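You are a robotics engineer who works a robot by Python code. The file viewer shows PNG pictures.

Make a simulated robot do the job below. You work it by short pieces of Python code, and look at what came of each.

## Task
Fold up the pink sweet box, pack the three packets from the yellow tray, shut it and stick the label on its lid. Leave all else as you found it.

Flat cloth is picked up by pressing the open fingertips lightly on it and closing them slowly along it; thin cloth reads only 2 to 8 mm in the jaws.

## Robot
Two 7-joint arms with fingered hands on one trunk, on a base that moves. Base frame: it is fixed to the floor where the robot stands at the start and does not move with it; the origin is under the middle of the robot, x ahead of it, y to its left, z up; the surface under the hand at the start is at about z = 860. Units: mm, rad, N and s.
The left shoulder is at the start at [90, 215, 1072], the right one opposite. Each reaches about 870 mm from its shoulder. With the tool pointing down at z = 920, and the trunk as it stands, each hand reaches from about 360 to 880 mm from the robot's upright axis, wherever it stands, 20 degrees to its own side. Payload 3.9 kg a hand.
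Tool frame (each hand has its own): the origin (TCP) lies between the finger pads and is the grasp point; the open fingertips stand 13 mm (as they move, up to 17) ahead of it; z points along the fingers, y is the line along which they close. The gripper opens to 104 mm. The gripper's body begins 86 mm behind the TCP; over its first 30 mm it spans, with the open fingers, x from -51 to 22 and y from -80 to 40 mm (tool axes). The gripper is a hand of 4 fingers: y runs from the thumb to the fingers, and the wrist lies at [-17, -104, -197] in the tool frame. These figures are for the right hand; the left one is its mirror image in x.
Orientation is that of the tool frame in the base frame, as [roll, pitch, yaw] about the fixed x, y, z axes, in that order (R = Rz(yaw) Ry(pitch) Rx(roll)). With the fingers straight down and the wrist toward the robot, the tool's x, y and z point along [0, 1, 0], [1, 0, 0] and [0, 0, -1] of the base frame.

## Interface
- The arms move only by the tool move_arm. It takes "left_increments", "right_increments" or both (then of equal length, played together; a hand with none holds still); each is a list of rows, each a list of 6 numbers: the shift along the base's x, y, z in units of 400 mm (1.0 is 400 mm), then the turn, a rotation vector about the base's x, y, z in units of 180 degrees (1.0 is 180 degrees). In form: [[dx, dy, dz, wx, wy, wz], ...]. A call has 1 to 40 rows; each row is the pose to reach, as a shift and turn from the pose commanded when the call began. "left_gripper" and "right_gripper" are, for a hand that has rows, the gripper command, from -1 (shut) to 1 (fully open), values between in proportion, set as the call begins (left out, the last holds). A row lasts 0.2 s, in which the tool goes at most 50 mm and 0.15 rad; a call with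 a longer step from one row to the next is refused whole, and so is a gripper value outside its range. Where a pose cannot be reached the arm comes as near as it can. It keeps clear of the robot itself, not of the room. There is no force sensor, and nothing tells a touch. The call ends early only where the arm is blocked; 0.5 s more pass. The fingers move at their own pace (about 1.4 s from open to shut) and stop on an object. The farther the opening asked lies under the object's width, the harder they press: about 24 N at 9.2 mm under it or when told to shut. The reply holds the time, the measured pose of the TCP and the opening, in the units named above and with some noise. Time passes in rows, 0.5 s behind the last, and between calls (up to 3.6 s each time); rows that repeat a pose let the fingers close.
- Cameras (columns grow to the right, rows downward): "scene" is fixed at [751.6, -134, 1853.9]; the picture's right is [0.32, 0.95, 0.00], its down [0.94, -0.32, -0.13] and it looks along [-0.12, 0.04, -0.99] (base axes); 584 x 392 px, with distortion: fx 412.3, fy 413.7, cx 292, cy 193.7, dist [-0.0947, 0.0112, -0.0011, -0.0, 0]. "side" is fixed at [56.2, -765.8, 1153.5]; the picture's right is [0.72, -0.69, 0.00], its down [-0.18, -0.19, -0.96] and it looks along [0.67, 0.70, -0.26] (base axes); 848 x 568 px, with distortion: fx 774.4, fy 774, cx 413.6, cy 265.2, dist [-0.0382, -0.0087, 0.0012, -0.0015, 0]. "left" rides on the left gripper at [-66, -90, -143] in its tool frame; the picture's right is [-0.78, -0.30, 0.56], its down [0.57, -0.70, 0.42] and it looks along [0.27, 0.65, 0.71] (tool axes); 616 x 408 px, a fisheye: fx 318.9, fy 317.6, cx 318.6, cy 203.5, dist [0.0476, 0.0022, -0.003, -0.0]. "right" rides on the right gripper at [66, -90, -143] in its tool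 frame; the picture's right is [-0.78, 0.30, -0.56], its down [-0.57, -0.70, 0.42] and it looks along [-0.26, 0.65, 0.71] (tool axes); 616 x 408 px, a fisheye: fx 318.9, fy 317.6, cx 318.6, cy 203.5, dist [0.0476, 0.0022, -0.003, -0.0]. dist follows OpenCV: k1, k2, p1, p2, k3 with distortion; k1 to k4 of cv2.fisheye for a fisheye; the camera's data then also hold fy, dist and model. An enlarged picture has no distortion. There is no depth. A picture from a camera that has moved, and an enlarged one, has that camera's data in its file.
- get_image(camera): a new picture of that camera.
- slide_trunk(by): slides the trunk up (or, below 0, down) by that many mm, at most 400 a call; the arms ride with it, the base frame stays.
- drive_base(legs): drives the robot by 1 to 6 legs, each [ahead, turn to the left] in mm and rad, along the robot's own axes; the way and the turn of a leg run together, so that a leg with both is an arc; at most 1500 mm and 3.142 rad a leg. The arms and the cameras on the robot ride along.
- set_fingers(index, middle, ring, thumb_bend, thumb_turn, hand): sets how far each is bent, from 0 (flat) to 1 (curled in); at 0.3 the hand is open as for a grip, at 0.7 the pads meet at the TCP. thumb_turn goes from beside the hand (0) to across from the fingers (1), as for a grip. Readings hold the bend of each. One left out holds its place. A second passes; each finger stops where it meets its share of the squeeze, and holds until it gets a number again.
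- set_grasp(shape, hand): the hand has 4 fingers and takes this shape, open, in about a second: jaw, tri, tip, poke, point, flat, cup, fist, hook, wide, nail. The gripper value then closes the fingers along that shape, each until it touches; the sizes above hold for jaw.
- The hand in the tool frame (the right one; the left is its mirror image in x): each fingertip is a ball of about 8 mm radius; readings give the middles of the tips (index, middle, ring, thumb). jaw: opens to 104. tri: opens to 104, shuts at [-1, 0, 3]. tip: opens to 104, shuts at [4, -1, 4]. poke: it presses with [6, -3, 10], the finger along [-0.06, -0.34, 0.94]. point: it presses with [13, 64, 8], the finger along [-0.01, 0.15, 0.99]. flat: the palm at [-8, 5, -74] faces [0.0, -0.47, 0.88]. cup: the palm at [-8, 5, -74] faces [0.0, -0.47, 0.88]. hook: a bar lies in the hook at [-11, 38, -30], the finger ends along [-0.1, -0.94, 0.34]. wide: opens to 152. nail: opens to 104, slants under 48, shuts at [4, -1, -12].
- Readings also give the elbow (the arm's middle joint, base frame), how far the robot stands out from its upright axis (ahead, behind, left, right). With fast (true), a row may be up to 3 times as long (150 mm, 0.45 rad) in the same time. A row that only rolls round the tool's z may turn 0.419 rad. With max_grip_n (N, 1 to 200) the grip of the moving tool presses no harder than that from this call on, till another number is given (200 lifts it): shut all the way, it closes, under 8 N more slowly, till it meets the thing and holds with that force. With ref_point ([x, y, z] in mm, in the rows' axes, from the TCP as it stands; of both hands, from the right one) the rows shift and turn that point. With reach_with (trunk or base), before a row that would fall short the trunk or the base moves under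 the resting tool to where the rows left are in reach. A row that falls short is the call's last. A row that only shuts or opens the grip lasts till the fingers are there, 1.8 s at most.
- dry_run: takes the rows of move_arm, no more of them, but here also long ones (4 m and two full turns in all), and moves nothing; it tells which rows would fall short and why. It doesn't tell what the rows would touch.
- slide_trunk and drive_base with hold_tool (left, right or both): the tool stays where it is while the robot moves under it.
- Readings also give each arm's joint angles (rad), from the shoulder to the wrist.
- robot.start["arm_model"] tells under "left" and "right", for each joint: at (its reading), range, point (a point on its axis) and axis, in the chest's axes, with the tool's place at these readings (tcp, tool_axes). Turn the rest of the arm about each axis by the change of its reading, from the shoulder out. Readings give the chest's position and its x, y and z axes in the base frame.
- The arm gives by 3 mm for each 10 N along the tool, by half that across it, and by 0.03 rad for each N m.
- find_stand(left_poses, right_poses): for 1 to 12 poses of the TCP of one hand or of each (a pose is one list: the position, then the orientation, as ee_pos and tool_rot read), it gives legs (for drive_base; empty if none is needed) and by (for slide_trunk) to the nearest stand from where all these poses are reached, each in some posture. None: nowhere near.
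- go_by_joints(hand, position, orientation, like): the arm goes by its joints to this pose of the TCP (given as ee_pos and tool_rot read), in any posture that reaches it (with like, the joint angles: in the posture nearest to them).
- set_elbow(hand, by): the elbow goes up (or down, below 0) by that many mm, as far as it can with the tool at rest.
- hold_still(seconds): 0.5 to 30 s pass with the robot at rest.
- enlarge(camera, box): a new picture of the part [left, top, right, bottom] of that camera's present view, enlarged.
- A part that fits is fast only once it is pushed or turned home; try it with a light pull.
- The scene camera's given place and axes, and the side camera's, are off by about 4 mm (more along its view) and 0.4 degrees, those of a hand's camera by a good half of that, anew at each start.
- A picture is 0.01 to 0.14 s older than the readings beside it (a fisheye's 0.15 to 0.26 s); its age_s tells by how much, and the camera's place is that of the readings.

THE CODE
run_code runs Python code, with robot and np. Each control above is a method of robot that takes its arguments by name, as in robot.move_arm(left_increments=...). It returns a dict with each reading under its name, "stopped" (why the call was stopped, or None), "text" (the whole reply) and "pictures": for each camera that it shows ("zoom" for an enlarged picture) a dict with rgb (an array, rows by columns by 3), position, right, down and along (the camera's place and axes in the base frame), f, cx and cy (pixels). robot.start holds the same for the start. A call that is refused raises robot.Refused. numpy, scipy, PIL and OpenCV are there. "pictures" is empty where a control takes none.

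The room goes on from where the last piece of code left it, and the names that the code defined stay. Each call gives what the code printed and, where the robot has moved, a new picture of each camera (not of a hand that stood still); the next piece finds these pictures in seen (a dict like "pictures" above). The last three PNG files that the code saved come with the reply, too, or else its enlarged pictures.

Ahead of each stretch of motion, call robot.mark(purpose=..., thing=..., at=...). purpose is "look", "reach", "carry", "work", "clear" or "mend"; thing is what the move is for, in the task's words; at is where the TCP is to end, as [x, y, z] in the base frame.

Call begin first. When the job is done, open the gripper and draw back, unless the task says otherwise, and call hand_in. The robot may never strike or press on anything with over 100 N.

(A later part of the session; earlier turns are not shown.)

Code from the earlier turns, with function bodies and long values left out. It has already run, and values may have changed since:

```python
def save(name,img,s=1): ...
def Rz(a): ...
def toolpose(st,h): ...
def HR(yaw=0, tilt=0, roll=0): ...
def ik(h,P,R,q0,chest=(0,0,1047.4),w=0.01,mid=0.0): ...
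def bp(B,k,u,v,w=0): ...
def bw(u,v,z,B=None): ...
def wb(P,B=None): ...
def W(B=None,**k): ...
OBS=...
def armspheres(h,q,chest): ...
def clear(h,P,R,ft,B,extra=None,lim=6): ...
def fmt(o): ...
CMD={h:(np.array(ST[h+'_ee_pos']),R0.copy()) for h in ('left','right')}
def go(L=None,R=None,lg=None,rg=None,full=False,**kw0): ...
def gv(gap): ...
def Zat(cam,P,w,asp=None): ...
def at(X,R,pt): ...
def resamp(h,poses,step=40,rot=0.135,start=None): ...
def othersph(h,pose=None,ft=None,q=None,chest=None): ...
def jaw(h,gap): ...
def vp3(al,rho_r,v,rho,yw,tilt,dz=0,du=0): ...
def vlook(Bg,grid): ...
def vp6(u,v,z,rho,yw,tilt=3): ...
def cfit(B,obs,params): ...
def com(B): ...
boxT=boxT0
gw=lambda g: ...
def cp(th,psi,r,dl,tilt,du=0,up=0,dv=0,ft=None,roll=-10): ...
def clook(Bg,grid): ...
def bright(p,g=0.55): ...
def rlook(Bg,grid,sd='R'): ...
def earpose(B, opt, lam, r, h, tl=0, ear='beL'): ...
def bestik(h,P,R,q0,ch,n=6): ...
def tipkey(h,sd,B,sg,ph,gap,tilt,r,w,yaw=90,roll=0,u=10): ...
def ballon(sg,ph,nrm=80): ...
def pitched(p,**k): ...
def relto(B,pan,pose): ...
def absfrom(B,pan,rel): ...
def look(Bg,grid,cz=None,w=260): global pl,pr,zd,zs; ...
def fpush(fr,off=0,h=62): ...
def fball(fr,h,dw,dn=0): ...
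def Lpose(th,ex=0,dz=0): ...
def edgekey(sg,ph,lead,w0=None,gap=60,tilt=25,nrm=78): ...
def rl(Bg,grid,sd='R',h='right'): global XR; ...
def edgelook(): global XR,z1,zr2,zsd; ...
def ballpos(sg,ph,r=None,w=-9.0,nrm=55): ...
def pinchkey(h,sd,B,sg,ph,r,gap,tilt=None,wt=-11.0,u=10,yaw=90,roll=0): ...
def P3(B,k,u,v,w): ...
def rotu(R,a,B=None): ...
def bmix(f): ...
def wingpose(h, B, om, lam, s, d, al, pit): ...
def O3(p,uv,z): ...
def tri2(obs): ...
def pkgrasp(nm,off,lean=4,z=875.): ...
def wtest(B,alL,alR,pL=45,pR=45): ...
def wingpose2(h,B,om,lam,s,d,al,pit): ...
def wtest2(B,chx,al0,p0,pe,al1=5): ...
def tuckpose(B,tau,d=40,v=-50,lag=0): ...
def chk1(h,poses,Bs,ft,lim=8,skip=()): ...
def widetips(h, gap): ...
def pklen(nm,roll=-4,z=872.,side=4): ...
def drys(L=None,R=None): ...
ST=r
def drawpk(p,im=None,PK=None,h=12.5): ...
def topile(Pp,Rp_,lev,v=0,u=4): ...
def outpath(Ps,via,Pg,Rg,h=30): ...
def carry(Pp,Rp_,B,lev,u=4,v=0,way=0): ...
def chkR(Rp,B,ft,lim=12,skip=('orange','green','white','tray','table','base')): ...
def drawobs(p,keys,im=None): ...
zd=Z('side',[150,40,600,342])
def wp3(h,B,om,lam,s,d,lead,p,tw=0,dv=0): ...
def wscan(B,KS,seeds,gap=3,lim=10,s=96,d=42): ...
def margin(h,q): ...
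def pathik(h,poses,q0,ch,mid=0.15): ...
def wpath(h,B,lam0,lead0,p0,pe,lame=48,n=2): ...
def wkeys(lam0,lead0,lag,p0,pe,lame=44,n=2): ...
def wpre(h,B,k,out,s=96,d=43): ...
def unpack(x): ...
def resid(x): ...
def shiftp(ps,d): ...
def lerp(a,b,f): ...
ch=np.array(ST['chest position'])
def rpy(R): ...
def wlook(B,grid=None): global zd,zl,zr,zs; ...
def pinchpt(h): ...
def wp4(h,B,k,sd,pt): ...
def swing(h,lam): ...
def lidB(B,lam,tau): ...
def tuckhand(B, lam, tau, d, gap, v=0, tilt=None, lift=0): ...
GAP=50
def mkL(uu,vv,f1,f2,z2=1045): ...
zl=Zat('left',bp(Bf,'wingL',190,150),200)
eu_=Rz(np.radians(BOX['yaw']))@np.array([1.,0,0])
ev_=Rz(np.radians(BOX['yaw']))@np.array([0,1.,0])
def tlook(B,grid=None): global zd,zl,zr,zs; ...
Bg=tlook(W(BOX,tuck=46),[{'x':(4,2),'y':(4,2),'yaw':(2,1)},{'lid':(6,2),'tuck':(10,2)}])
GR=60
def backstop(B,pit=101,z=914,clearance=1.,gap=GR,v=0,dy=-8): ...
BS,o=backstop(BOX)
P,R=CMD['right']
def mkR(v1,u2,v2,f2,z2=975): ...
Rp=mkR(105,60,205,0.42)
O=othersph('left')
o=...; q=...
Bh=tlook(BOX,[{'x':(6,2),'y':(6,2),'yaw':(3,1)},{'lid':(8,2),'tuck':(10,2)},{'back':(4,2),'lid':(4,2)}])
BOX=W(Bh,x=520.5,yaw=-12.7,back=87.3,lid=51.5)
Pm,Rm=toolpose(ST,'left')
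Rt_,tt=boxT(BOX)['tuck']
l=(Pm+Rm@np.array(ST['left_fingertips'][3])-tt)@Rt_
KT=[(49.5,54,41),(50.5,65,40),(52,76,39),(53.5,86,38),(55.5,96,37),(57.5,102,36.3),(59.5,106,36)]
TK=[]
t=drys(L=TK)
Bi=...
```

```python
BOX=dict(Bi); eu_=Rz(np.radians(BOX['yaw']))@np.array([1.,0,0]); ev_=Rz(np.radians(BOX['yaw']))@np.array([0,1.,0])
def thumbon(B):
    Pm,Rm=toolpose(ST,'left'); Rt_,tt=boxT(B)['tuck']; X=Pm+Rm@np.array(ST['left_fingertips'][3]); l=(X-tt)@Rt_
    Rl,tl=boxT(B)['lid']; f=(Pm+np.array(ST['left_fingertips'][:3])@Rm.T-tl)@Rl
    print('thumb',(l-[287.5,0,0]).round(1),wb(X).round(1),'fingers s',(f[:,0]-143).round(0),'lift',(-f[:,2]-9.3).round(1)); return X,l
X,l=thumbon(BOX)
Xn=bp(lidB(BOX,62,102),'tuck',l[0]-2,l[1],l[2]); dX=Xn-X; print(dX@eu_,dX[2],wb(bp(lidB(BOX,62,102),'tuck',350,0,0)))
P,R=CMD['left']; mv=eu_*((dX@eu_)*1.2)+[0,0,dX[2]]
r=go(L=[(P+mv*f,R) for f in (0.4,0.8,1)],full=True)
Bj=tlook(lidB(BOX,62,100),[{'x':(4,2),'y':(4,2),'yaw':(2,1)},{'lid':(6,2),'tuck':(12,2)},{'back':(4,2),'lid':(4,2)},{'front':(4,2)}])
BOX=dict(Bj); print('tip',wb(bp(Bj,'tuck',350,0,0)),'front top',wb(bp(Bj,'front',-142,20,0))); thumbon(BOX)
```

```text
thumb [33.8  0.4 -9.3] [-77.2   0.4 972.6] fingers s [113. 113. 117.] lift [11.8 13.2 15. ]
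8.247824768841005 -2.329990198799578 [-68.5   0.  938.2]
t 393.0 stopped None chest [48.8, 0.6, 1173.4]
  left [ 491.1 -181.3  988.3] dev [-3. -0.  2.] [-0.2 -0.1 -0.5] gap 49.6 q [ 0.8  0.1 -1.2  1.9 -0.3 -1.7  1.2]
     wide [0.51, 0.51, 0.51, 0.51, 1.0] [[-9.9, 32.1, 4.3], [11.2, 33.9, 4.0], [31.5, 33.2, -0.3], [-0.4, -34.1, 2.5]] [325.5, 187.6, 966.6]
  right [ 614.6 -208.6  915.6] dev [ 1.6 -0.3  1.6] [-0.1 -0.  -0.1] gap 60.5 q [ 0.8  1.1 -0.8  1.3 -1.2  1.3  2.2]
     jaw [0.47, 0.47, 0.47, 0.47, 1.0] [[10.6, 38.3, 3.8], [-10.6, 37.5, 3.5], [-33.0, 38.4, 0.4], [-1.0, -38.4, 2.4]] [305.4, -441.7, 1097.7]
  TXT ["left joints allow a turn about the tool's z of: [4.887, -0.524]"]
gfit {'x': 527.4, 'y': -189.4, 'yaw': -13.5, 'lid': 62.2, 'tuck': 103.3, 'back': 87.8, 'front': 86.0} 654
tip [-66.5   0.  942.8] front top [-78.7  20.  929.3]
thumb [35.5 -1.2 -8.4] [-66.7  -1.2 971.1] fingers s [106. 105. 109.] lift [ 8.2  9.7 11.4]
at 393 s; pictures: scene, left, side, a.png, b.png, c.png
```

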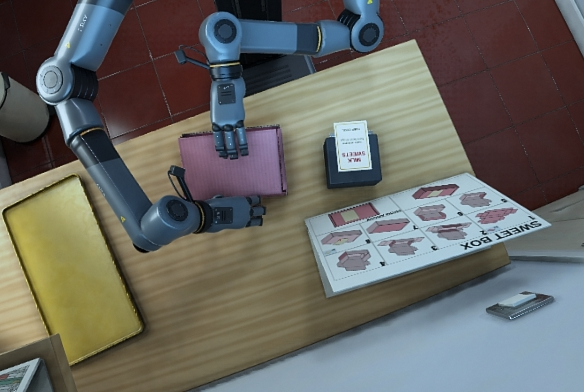

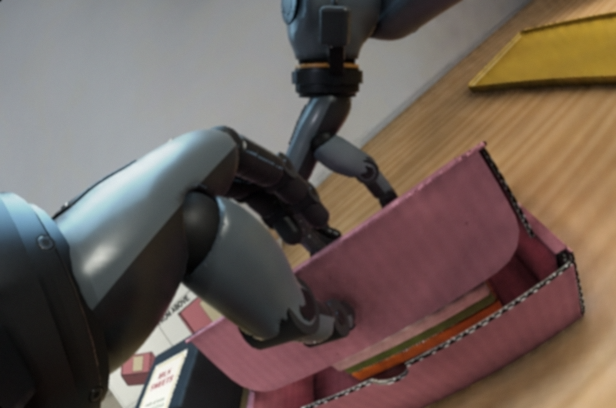

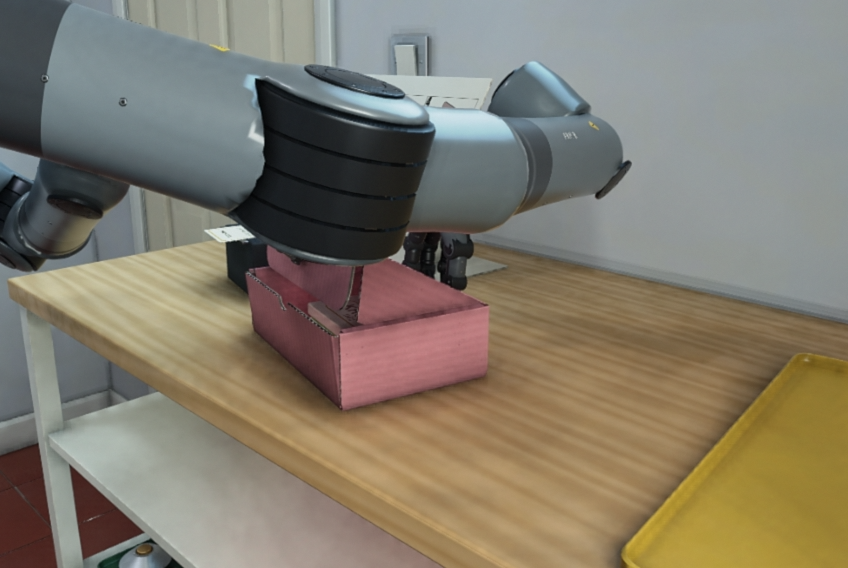

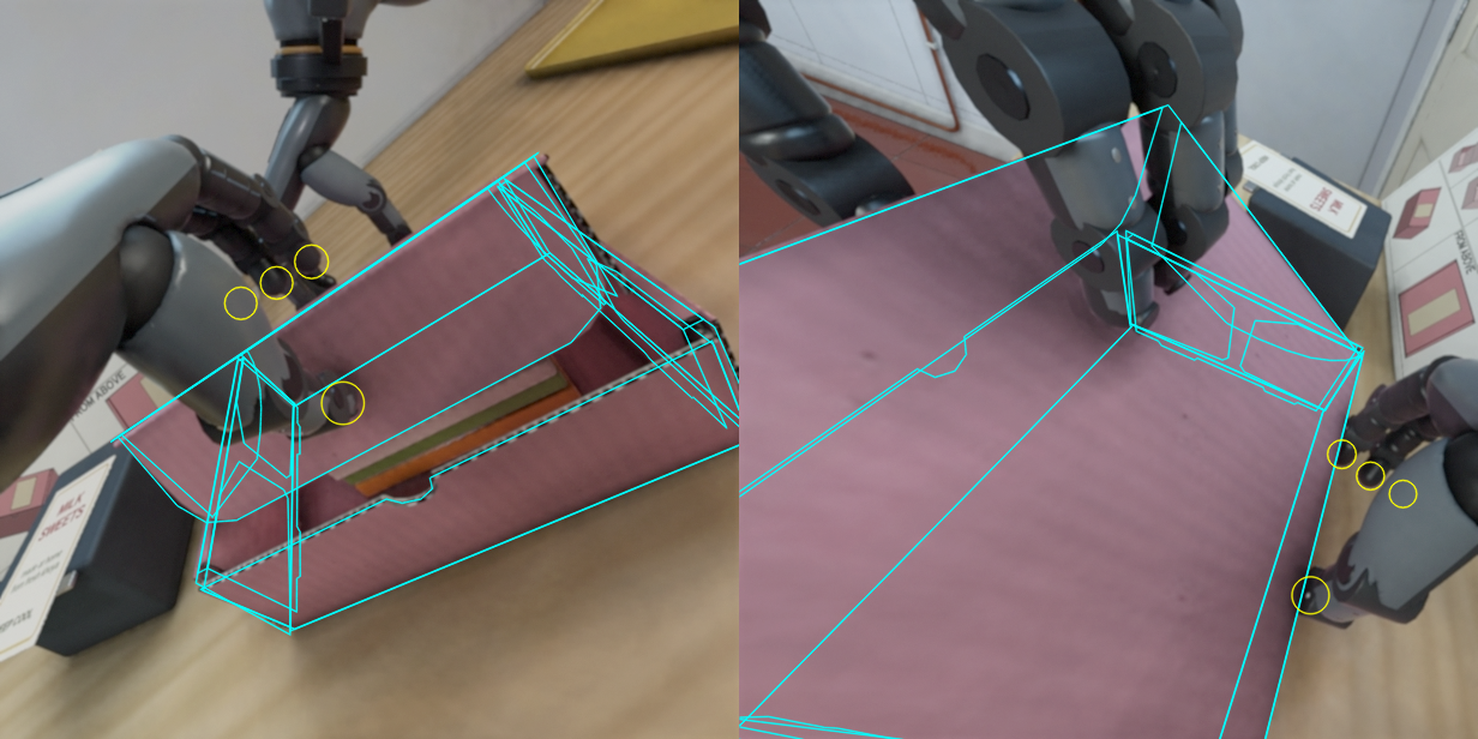

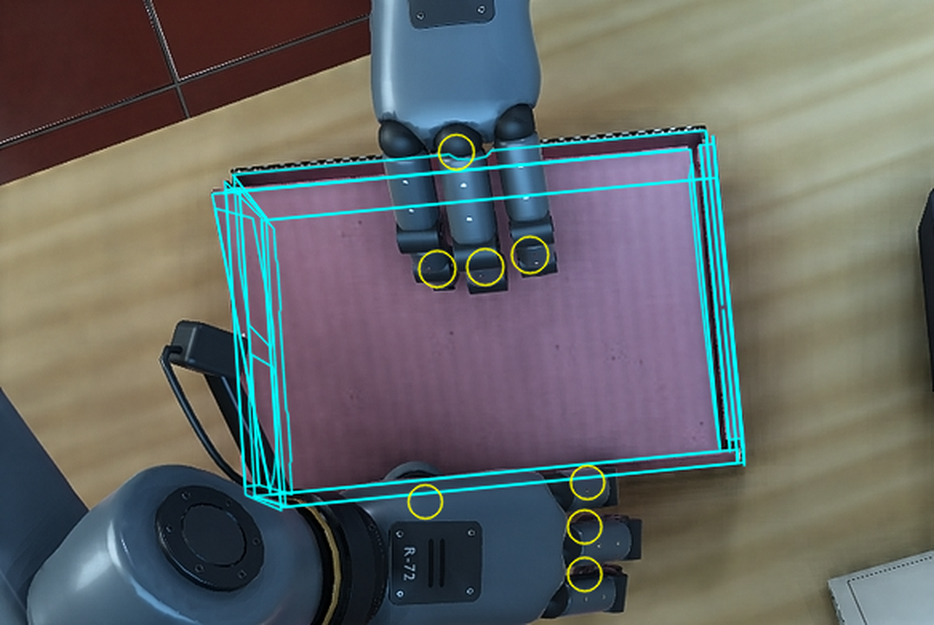

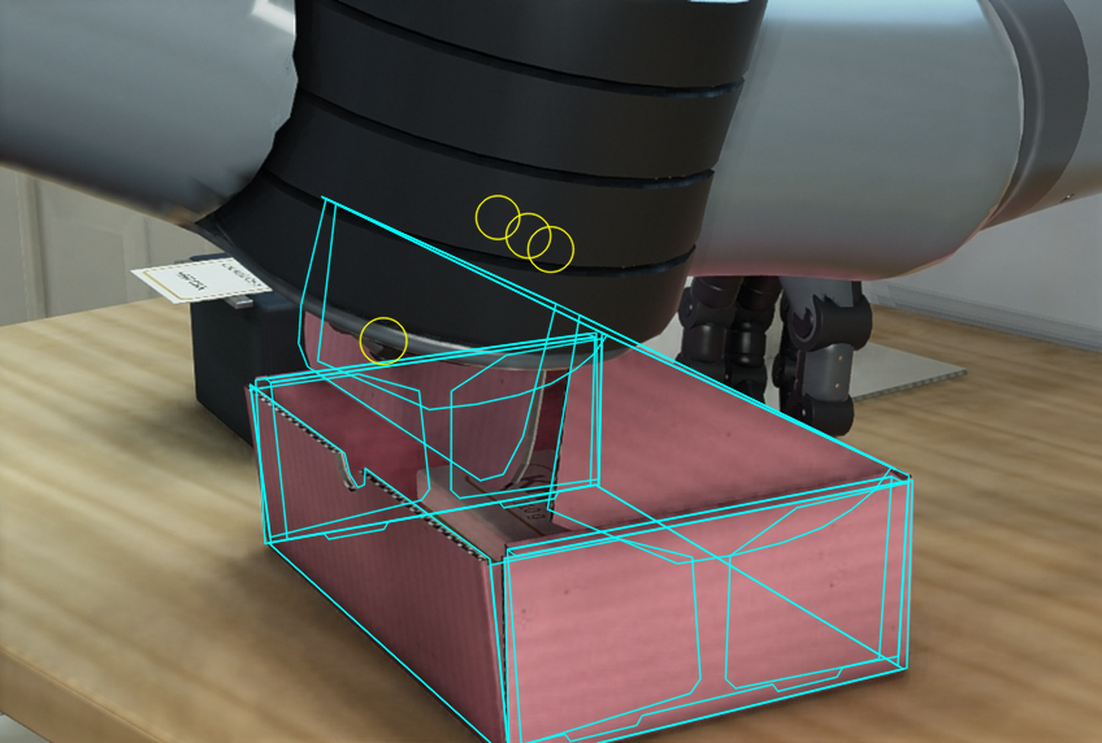

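```python
X,l=thumbon(BOX); P,R=CMD['left']; lam0=BOX['lid']+BOX['back']-90
Lp=[]
for lam,tau in ((63,103),(66.5,102.5),(69.5,101.5),(71.5,101)):
    Xn=bp(lidB(BOX,lam,tau),'tuck',l[0],l[1],l[2]); Lp.append((P+Xn-X,R))
print(wb(Xn).round(1),wb(bp(lidB(BOX,lam,tau),'tuck',350,0,0)).round(1),drys(L=Lp))
robot.mark(purpose='work',thing='lid of the sweet box',at=Lp[-1][0].tolist())
r=go(L=Lp,full=True)
Bk_=tlook(lidB(BOX,71,101),[{'x':(4,2),'y':(4,2),'yaw':(2,1)},{'lid':(6,2),'tuck':(8,2)},{'back':(4,2),'lid':(4,2)},{'front':(4,2)}])
BOX=dict(Bk_); print('tip',wb(bp(BOX,'tuck',350,0,0)),'front top',wb(bp(BOX,'front',-142,20,0))); thumbon(BOX)
save('b.png',bright(zl,.6)['rgb'],1.5)
```

```text
thumb [35.5 -1.2 -8.4] [-66.7  -1.2 971.1] fingers s [106. 105. 109.] lift [ 8.2  9.7 11.4]
[-73.4  -1.2 942.2] [-68.6   0.  914.3] ['every row is in reach']
t 394.6 stopped None chest [49.8, -0.2, 1174.6]
  left [ 486.2 -178.7  958.9] dev [-1.5  1.   1.5] [-0.2 -0.3 -0.5] gap 49.9 q [ 0.7  0.1 -1.3  1.9 -0.4 -1.6  1.3]
     wide [0.51, 0.51, 0.51, 0.52, 1.0] [[-9.9, 32.1, 4.3], [11.2, 33.9, 4.0], [31.5, 33.2, -0.3], [-0.4, -34.1, 2.5]] [320.9, 197.4, 957.2]
  right [ 614.9 -208.5  915.5] dev [ 1.9 -0.2  1.5] [-0.1 -0.1  0.1] gap 59.0 q [ 0.8  1.1 -0.8  1.3 -1.2  1.3  2.2]
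     jaw [0.47, 0.47, 0.47, 0.47, 1.0] [[9.8, 35.9, 4.6], [-10.6, 37.5, 3.5], [-33.0, 38.4, 0.4], [-0.5, -39.3, 2.8]] [309.4, -441.6, 1093.9]
  TXT ["left joints allow a turn about the tool's z of: [4.887, -0.524]"]
gfit {'x': 526.8, 'y': -189.4, 'yaw': -13.5, 'lid': 74.8, 'tuck': 104.2, 'back': 87.8, 'front': 88.0} 604
tip [-64.8   0.  911.3] front top [-76.3  20.  929.5]
thumb [32.6  0.3 -8.3] [-71.4   0.3 941.6] fingers s [95. 94. 98.] lift [1.5 2.8 5.4]
at 395 s; pictures: scene, left, side, a.png, c.png, b.png
```

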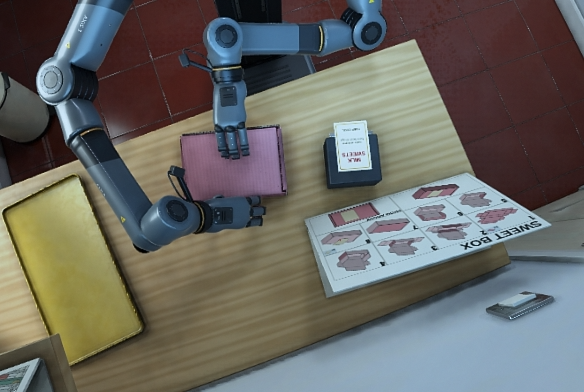

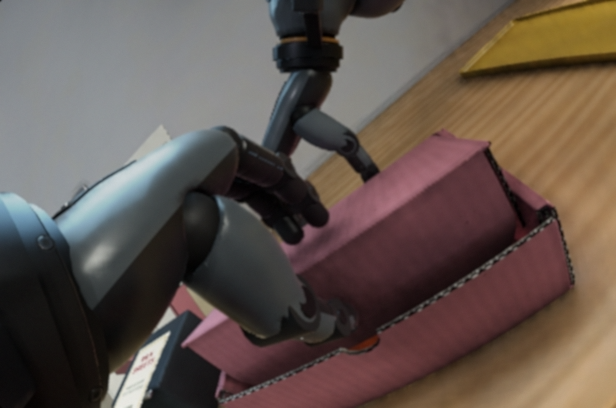

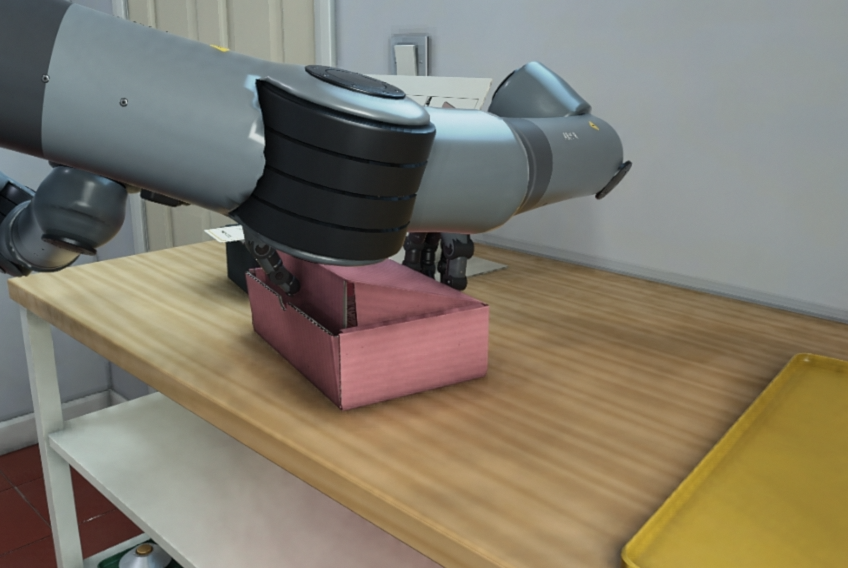

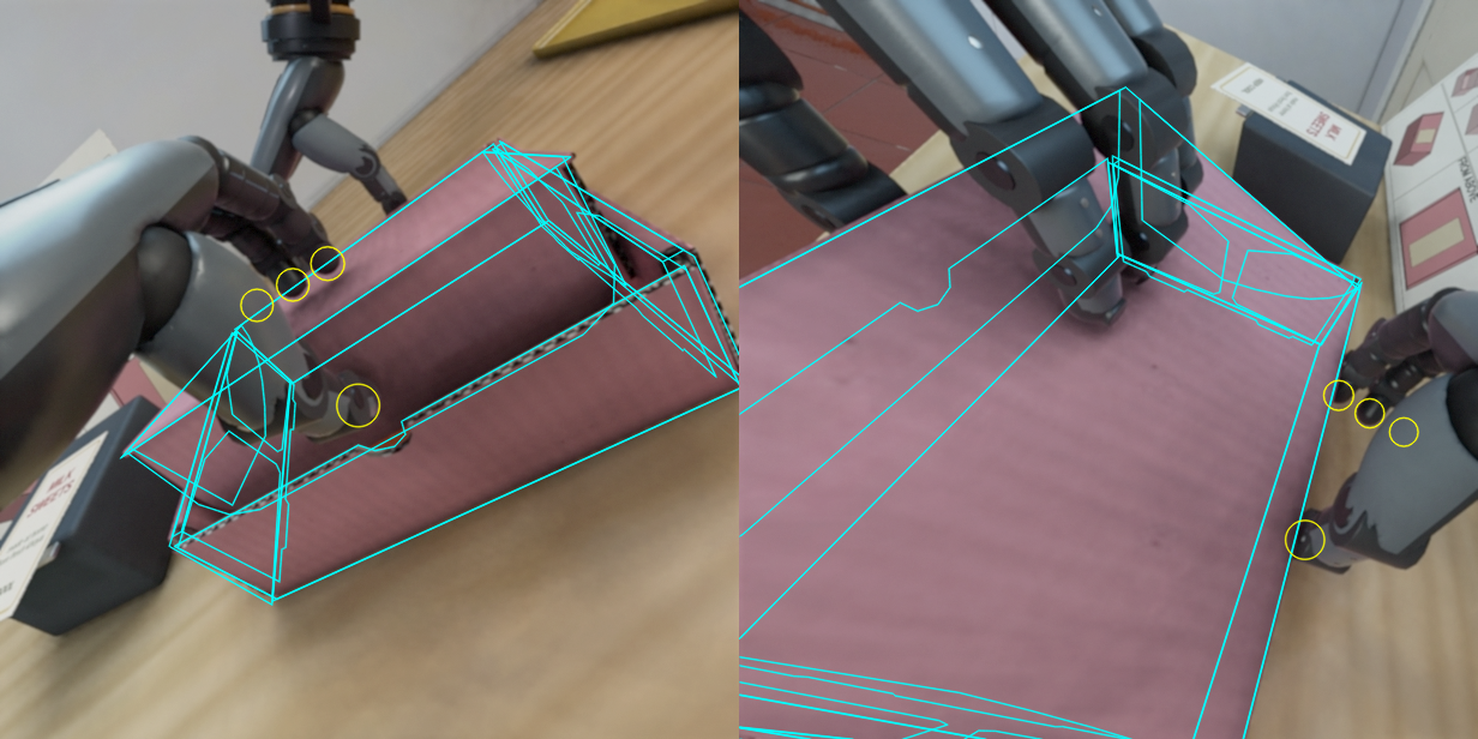

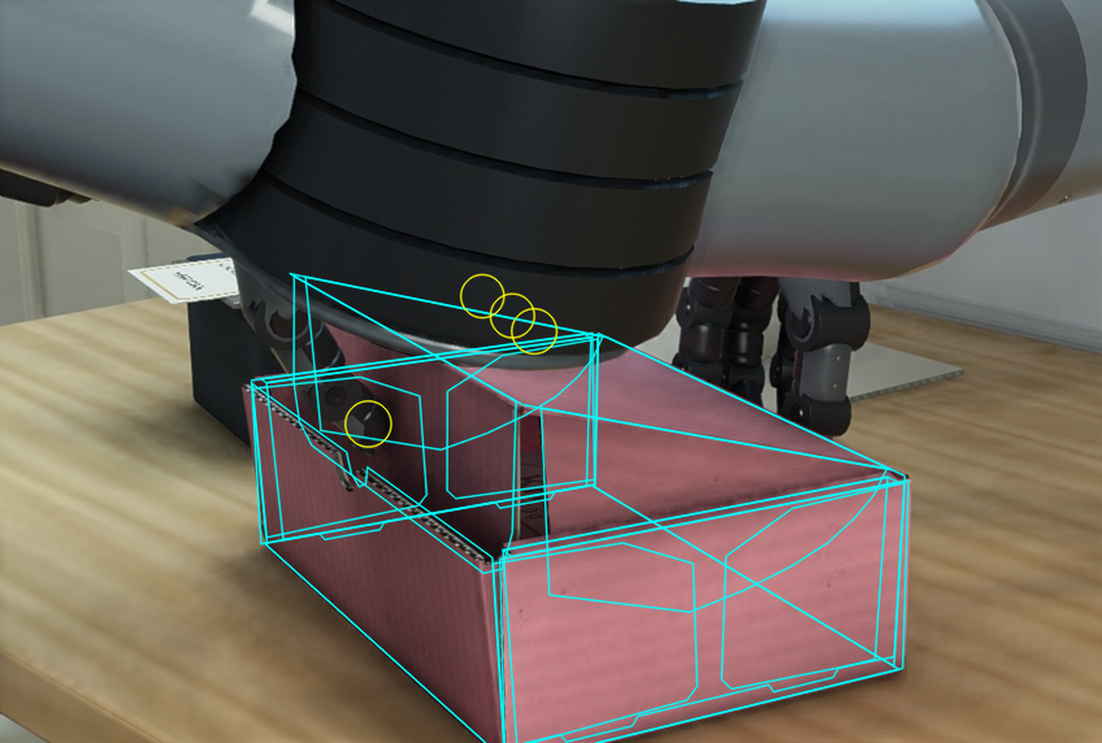

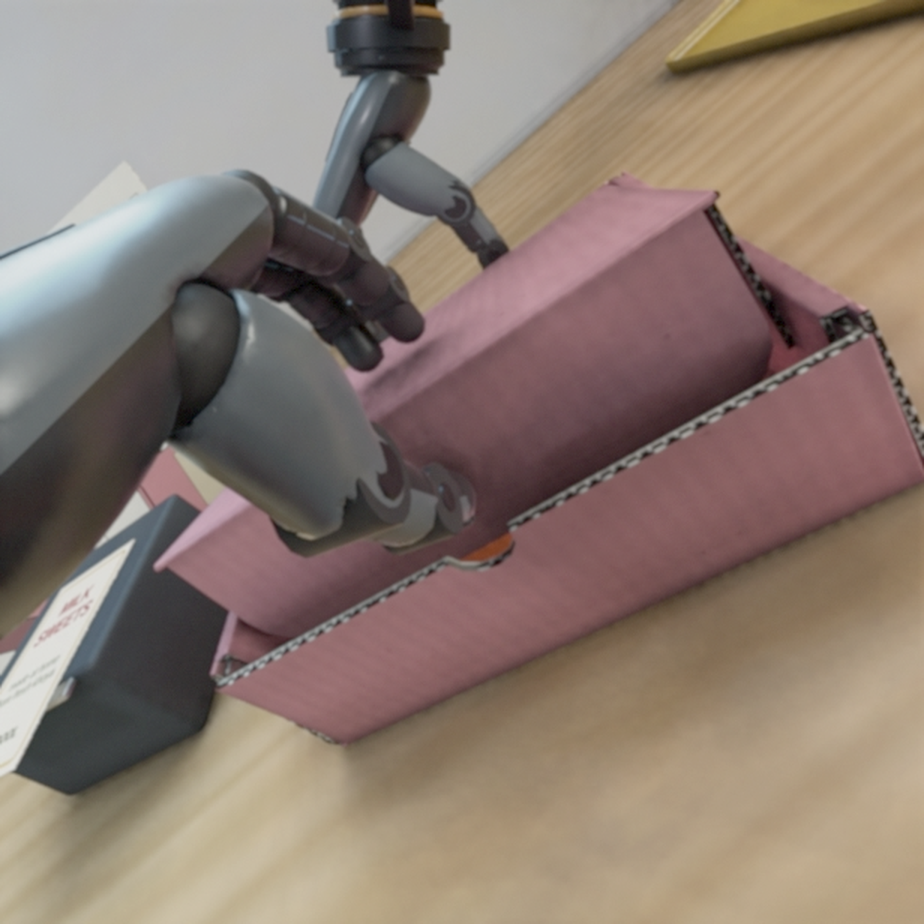

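```python
BOX=W(BOX,front=85.5)
ftL=np.array(ST['left_fingertips']); fm=(ftL[0]+ftL[1])/2
def lidpress(lam,s,tilt,v=0,lift=0):
    return at(bp(lidB(BOX,lam,98),'lid',143+s,v,-(9.3+lift)),HR(BOX['yaw'],tilt,0),fm)
KS=[(72.8,104,21.5,1),(76,110,15.5,0),(81,111,10.5,0),(86,111,8,0),(90,111,7,0),(92,111,7,0)]
Lp=[lidpress(a,b,c,0,d) for a,b,c,d in KS]
chk1('left',Lp,[lidB(BOX,k[0],98) for k in KS],ftL,lim=7,skip=('lid',)); t=drys(L=Lp); print(t)
if 'every' in t[0]:
    robot.mark(purpose='work',thing='lid of the sweet box',at=Lp[-1][0].tolist())
    r=go(L=Lp,full=True)
    Bm=tlook(lidB(BOX,90,92),[{'x':(4,2),'y':(4,2),'yaw':(2,1)},{'lid':(6,1.5),'back':(4,2)},{'front':(6,2)}])
    save('b.png',bright(zl,.6)['rgb'],1.5); save('c.png',zd['rgb'],1.3); thumbon(Bm)
```

```text
0 [ 476. -178.  963.]   
1 [ 468. -176.  961.]   
2 [ 464. -175.  955.]   
3 [ 462. -174.  947.]   
4 [ 461. -174.  940.]   
5 [ 461. -174.  936.]   
q [ 0.7 -0.  -1.2  1.9 -0.1 -1.8  1.1]
['every row is in reach']
t 396.2 stopped None chest [49.9, -0.3, 1174.6]
  left [ 459.1 -173.   938.5] dev [-1.5  1.2  2.5] [-0.1 -0.5 -0.2] gap 49.3 q [ 0.7  0.  -1.2  1.9 -0.1 -1.8  1.1]
     wide [0.51, 0.52, 0.51, 0.5, 1.0] [[-9.9, 32.1, 4.3], [10.4, 31.2, 3.9], [31.5, 33.2, -0.3], [-0.4, -34.1, 2.5]] [306.5, 172.6, 952.4]
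  right [ 614.1 -208.2  914.9] dev [1.1 0.1 0.9] [-0.1  0.   0.1] gap 60.2 q [ 0.8  1.1 -0.8  1.3 -1.2  1.3  2.2]
     jaw [0.47, 0.47, 0.47, 0.47, 1.0] [[10.5, 37.7, 4.2], [-10.6, 37.5, 3.5], [-33.0, 38.4, 0.4], [-0.5, -39.3, 2.8]] [306.5, -442.8, 1097.8]
  TXT ["left joints allow a turn about the tool's z of: [4.538, -0.349]"]
gfit {'x': 522.8, 'y': -189.0, 'yaw': -13.8, 'lid': 92.4, 'back': 87.8, 'front': 84.8} 755
thumb [ -2.8  -0.2 -31.2] [-103.1   -0.1  931.6] fingers s [110. 111. 109.] lift [-1.  -0.7  3.8]
at 396 s; pictures: scene, left, side, a.png, b.png, c.png
```

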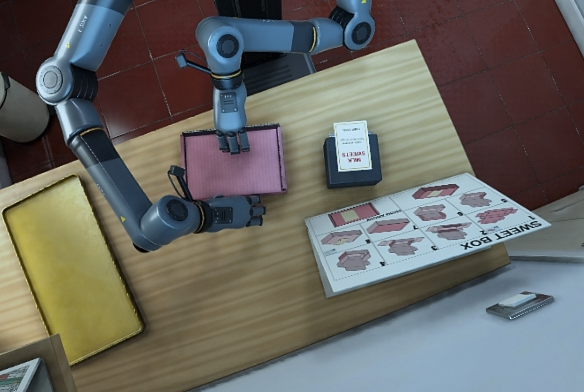

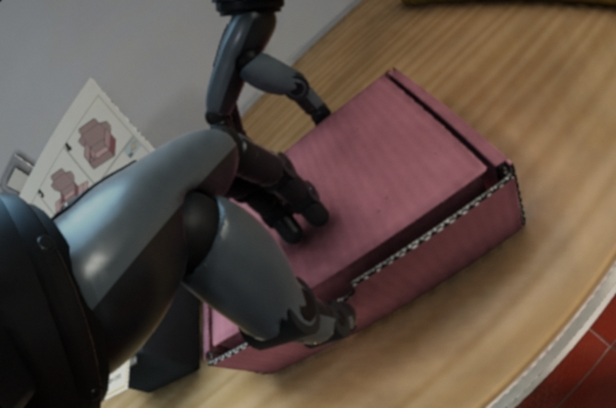

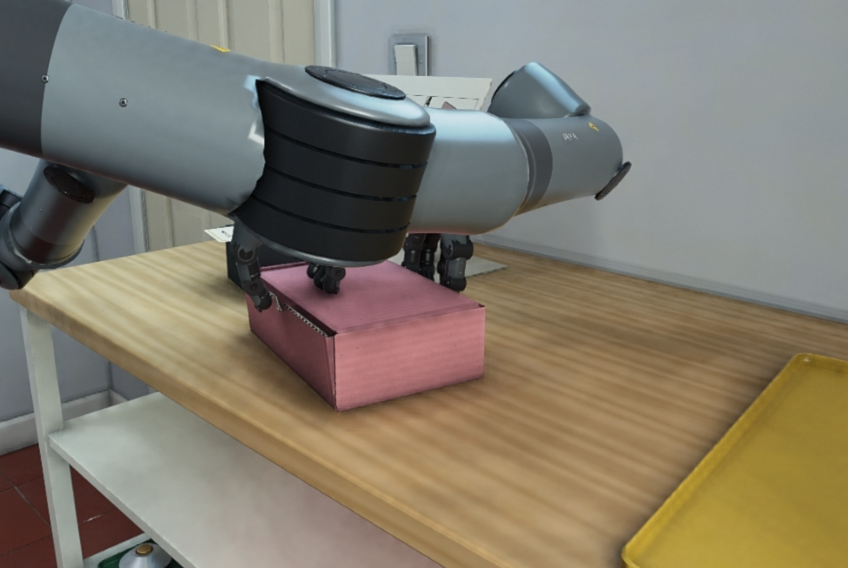

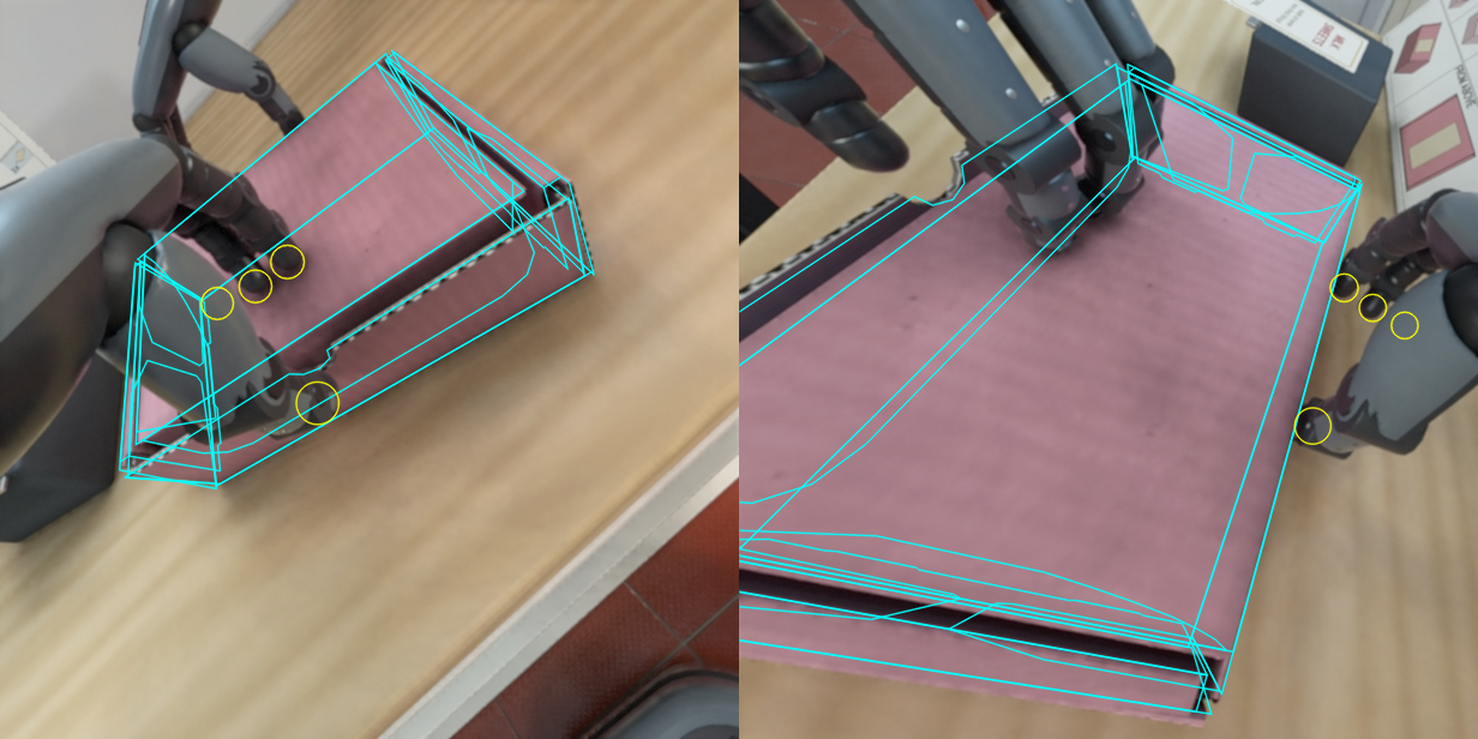

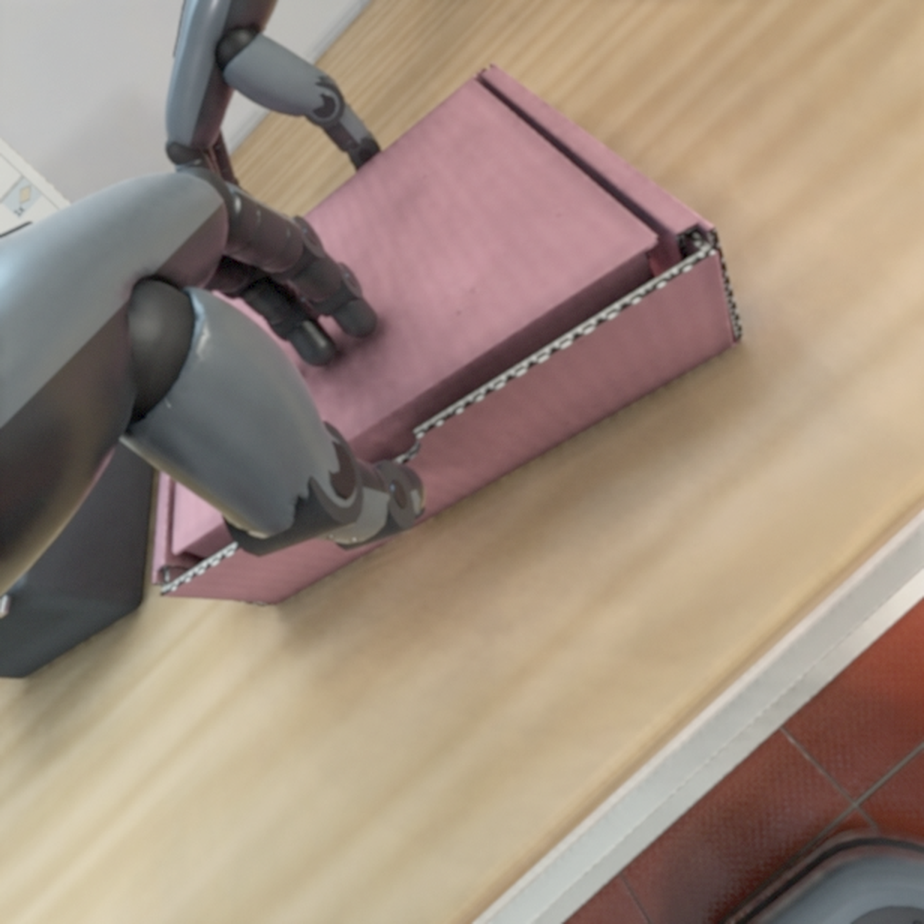

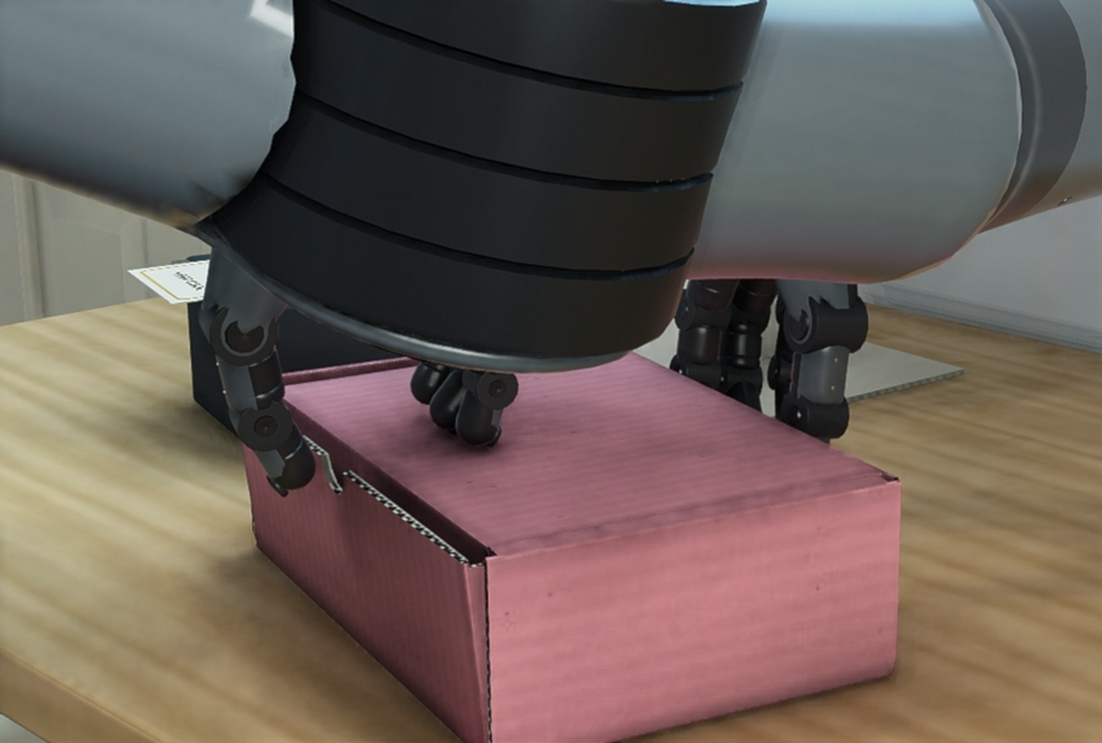

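```python
BOX=W(Bm,tuck=88)
zs=Zat('scene',[575,90,935],100); zd=Zat('side',[560,90,930],140); zr=Zat('right',[575,90,935],130)
save('a.png',zs['rgb'],1.7); save('b.png',zd['rgb'],1.2); save('c.png',bright(zr,.7)['rgb'],1.4)
print(zs['rgb'].shape,zd['rgb'].shape,zr['rgb'].shape)
```

```text
(391, 584, 3) (572, 848, 3) (616, 616, 3)
at 396 s; pictures: a.png, b.png, c.png
```

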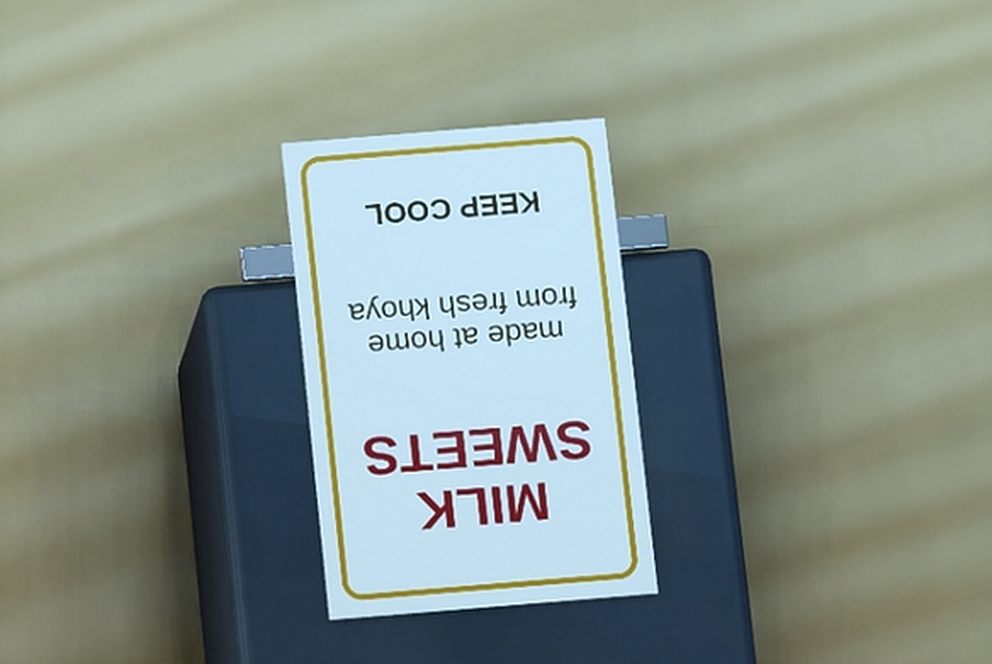

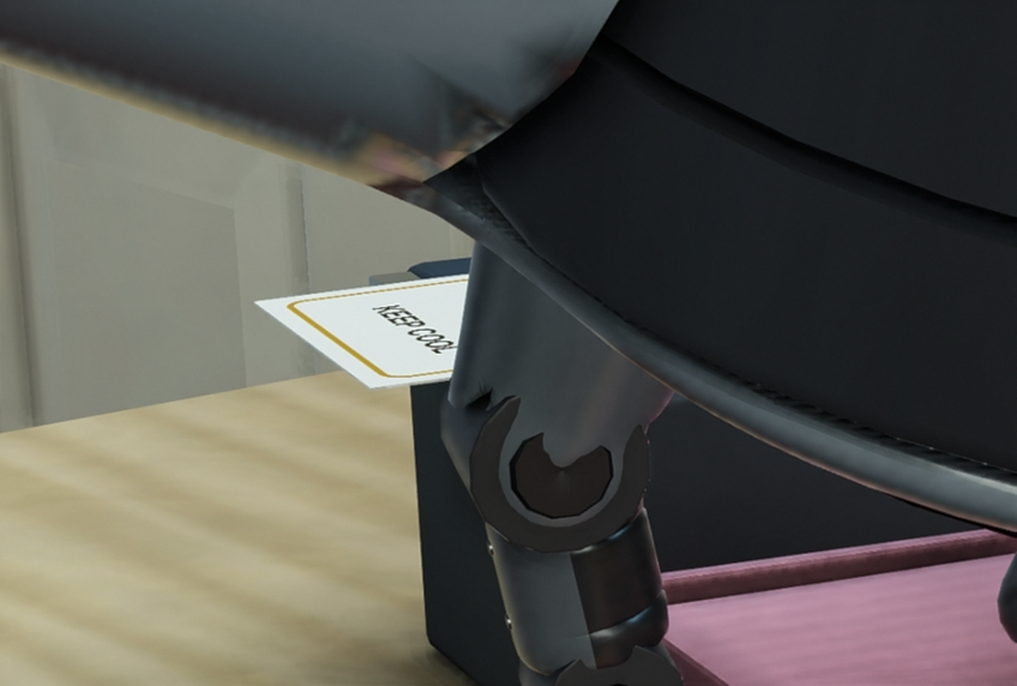

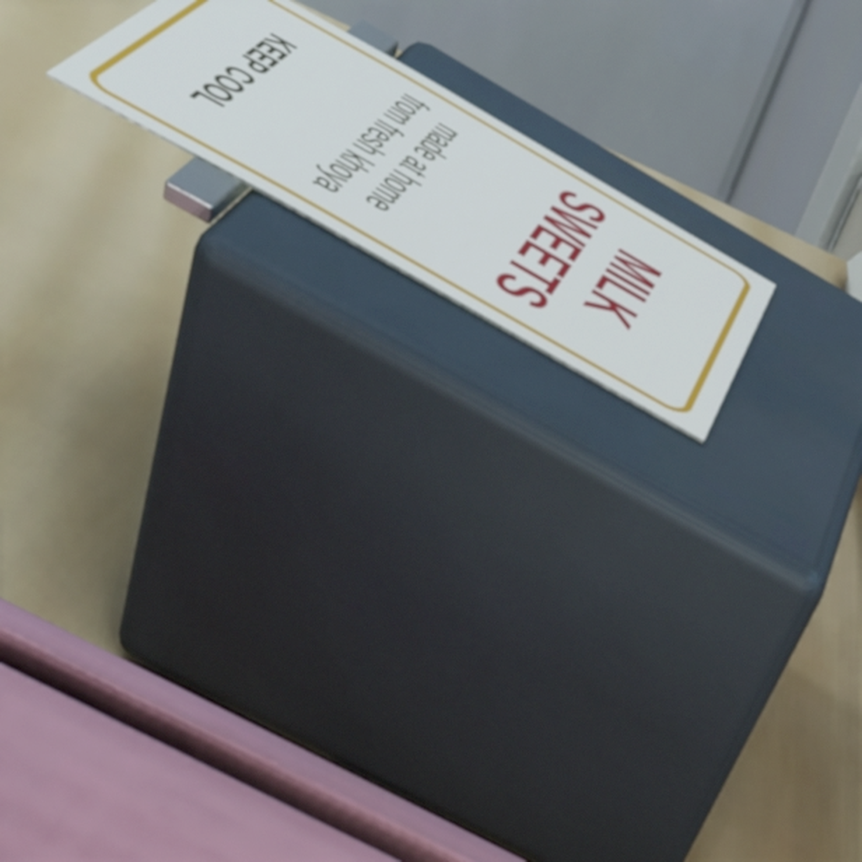

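```python
s_=lambda *p: (zs,np.array(p)/1.7); d_=lambda *p: (zd,np.array(p)/1.2); r_=lambda *p:(zr,np.array(p)/1.4)
NR=tri2([s_(281,144),d_(372,389),r_(47,73)]); NR2=tri2([s_(281,144),d_(372,389)]); NL=tri2([s_(605,118),d_(254,302)]); FR=tri2([s_(329,620),r_(705,442)]); FL=tri2([s_(658,593),r_(776,285)])
print(NR,NR2,NL,FR,FL)
zlab=np.mean([NR[2],NL[2],FR[2],FL[2]])
Cn=np.array([O3(zs,np.array(p)/1.7,zlab) for p in [(281,144),(605,118),(658,593),(329,620)]]); print(Cn.round(1),zlab)
LC=Cn.mean(0); le=(Cn[2]+Cn[3]-Cn[0]-Cn[1]); LL=np.linalg.norm(le)/2; le/=np.linalg.norm(le); LW=np.linalg.norm(Cn[1]-Cn[0]); LY=np.degrees(np.arctan2(le[1],le[0]))
lip=np.array([O3(zs,np.array(p)/1.7,zlab-1) for p in [(240,248),(666,214),(668,247),(244,282),(205,288),(708,250)]])
print(LC,LL,LW,LY,((lip-LC)@le+LL/2).round(1),((lip-LC)@np.cross([0,0,1],le)).round(1))
```

```text
[513.   59.1 935.5] [514.1  59.5 934.9] [533.  133.7 935. ] [623.4  31.6 936. ] [642.2 105.7 936. ]
[[514.1  59.5 935.6]
 [533.  133.6 935.6]
 [643.3 105.4 935.6]
 [624.4  31.3 935.6]] 935.6050594949063
[578.7  82.4 935.6] 113.77043198248877 76.49299327464121 -14.325229759436587 [23.9 24.  31.9 32.1 32.8 33.4] [-50.1  50.2  49.8 -50.  -59.2  59.1]
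at 396 s; pictures: none, as the robot has not moved
```

```python
OBS['label']=(LC,Rz(np.radians(LY)),np.array([LL/2,LW/2,0.3]))
OBS['lip']=(LC+le*(28-LL/2)+[0,0,-2.6],Rz(np.radians(LY)),np.array([4,50,2.]))
OBS['block']=(np.array([*(LC+le*(33-LL/2+53))[:2],897.5]),Rz(np.radians(LY)),np.array([53,59,37.5]))
ln=np.cross([0,0,1],le)
TI=68; PTL=np.array([0,-1.2,3.0])
XP=LC+le*(13-LL/2)-ln*3
GL=at(XP,HR(LY,TI,0),PTL); PreG=(GL[0]-le*32+[0,0,1],GL[1])
P,R=CMD['left']
a=(P+[0,0,-2],R); b=(P+[0,0,12],R)
K=[(P+[2,25,40],lerp((P,R),PreG,0.1)[1]),(np.array([470,-40,985.]),lerp((P,R),PreG,0.5)[1]),(PreG[0]+[-8,-25,15],lerp((P,R),PreG,0.92)[1]),PreG]
Lp=[a,b]+resamp('left',K,start=b,step=44,rot=0.145)
XB=bw(4.7-LL/2+13+7,-3,932+37); PB=at(XB,HR(BOX['yaw'],TI,0),PTL)
rest=[GL,(GL[0]-le*20+[0,0,55],GL[1])]+resamp('left',[(PB[0]+[0,0,25],PB[1]),PB],start=(GL[0]-le*20+[0,0,55],GL[1]))
print(len(Lp),drys(L=Lp),drys(L=Lp+rest))
chk1('left',Lp[1:]+[GL],BOX,jaw('left',34),lim=16)
chk1('left',rest[-2:],BOX,jaw('left',2),lim=16)
```

```text
10 ['every row is in reach'] ['every row is in reach']
0 [ 461. -174.  948.]  indextip/lid:7 middletip/lid:7 thumbtip/front:8 ringtip/lid:11 middle/lid:12 index/lid:12 thumb/front:14 thumbtip/tuck:14 thumbtip/lid:14 ring/lid:16 
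1 [ 463. -146.  976.]   
2 [ 465. -111.  979.]   
3 [468. -76. 982.]   
4 [470. -40. 985.]   
5 [477.  -5. 976.]   
6 [485.  29. 966.]   
7 [492.  64. 956.]   
8 [502.  99. 939.]  arm/table:-0 
9 [533.  91. 938.]  arm/table:-29 thumb/label:14 thumbtip/label:14 indextip/label:15 middletip/label:16 
q [ 0.4  1.1 -1.4  2.1 -1.4 -1.2  2.2]
0 [ 490. -170.  996.]   
1 [ 489. -184.  971.]  thumb/lid:14 thumb/tuck:15 
q [ 0.9  0.2 -1.7  1.7 -1.  -1.6  1.8]
at 396 s; pictures: scene, side
```

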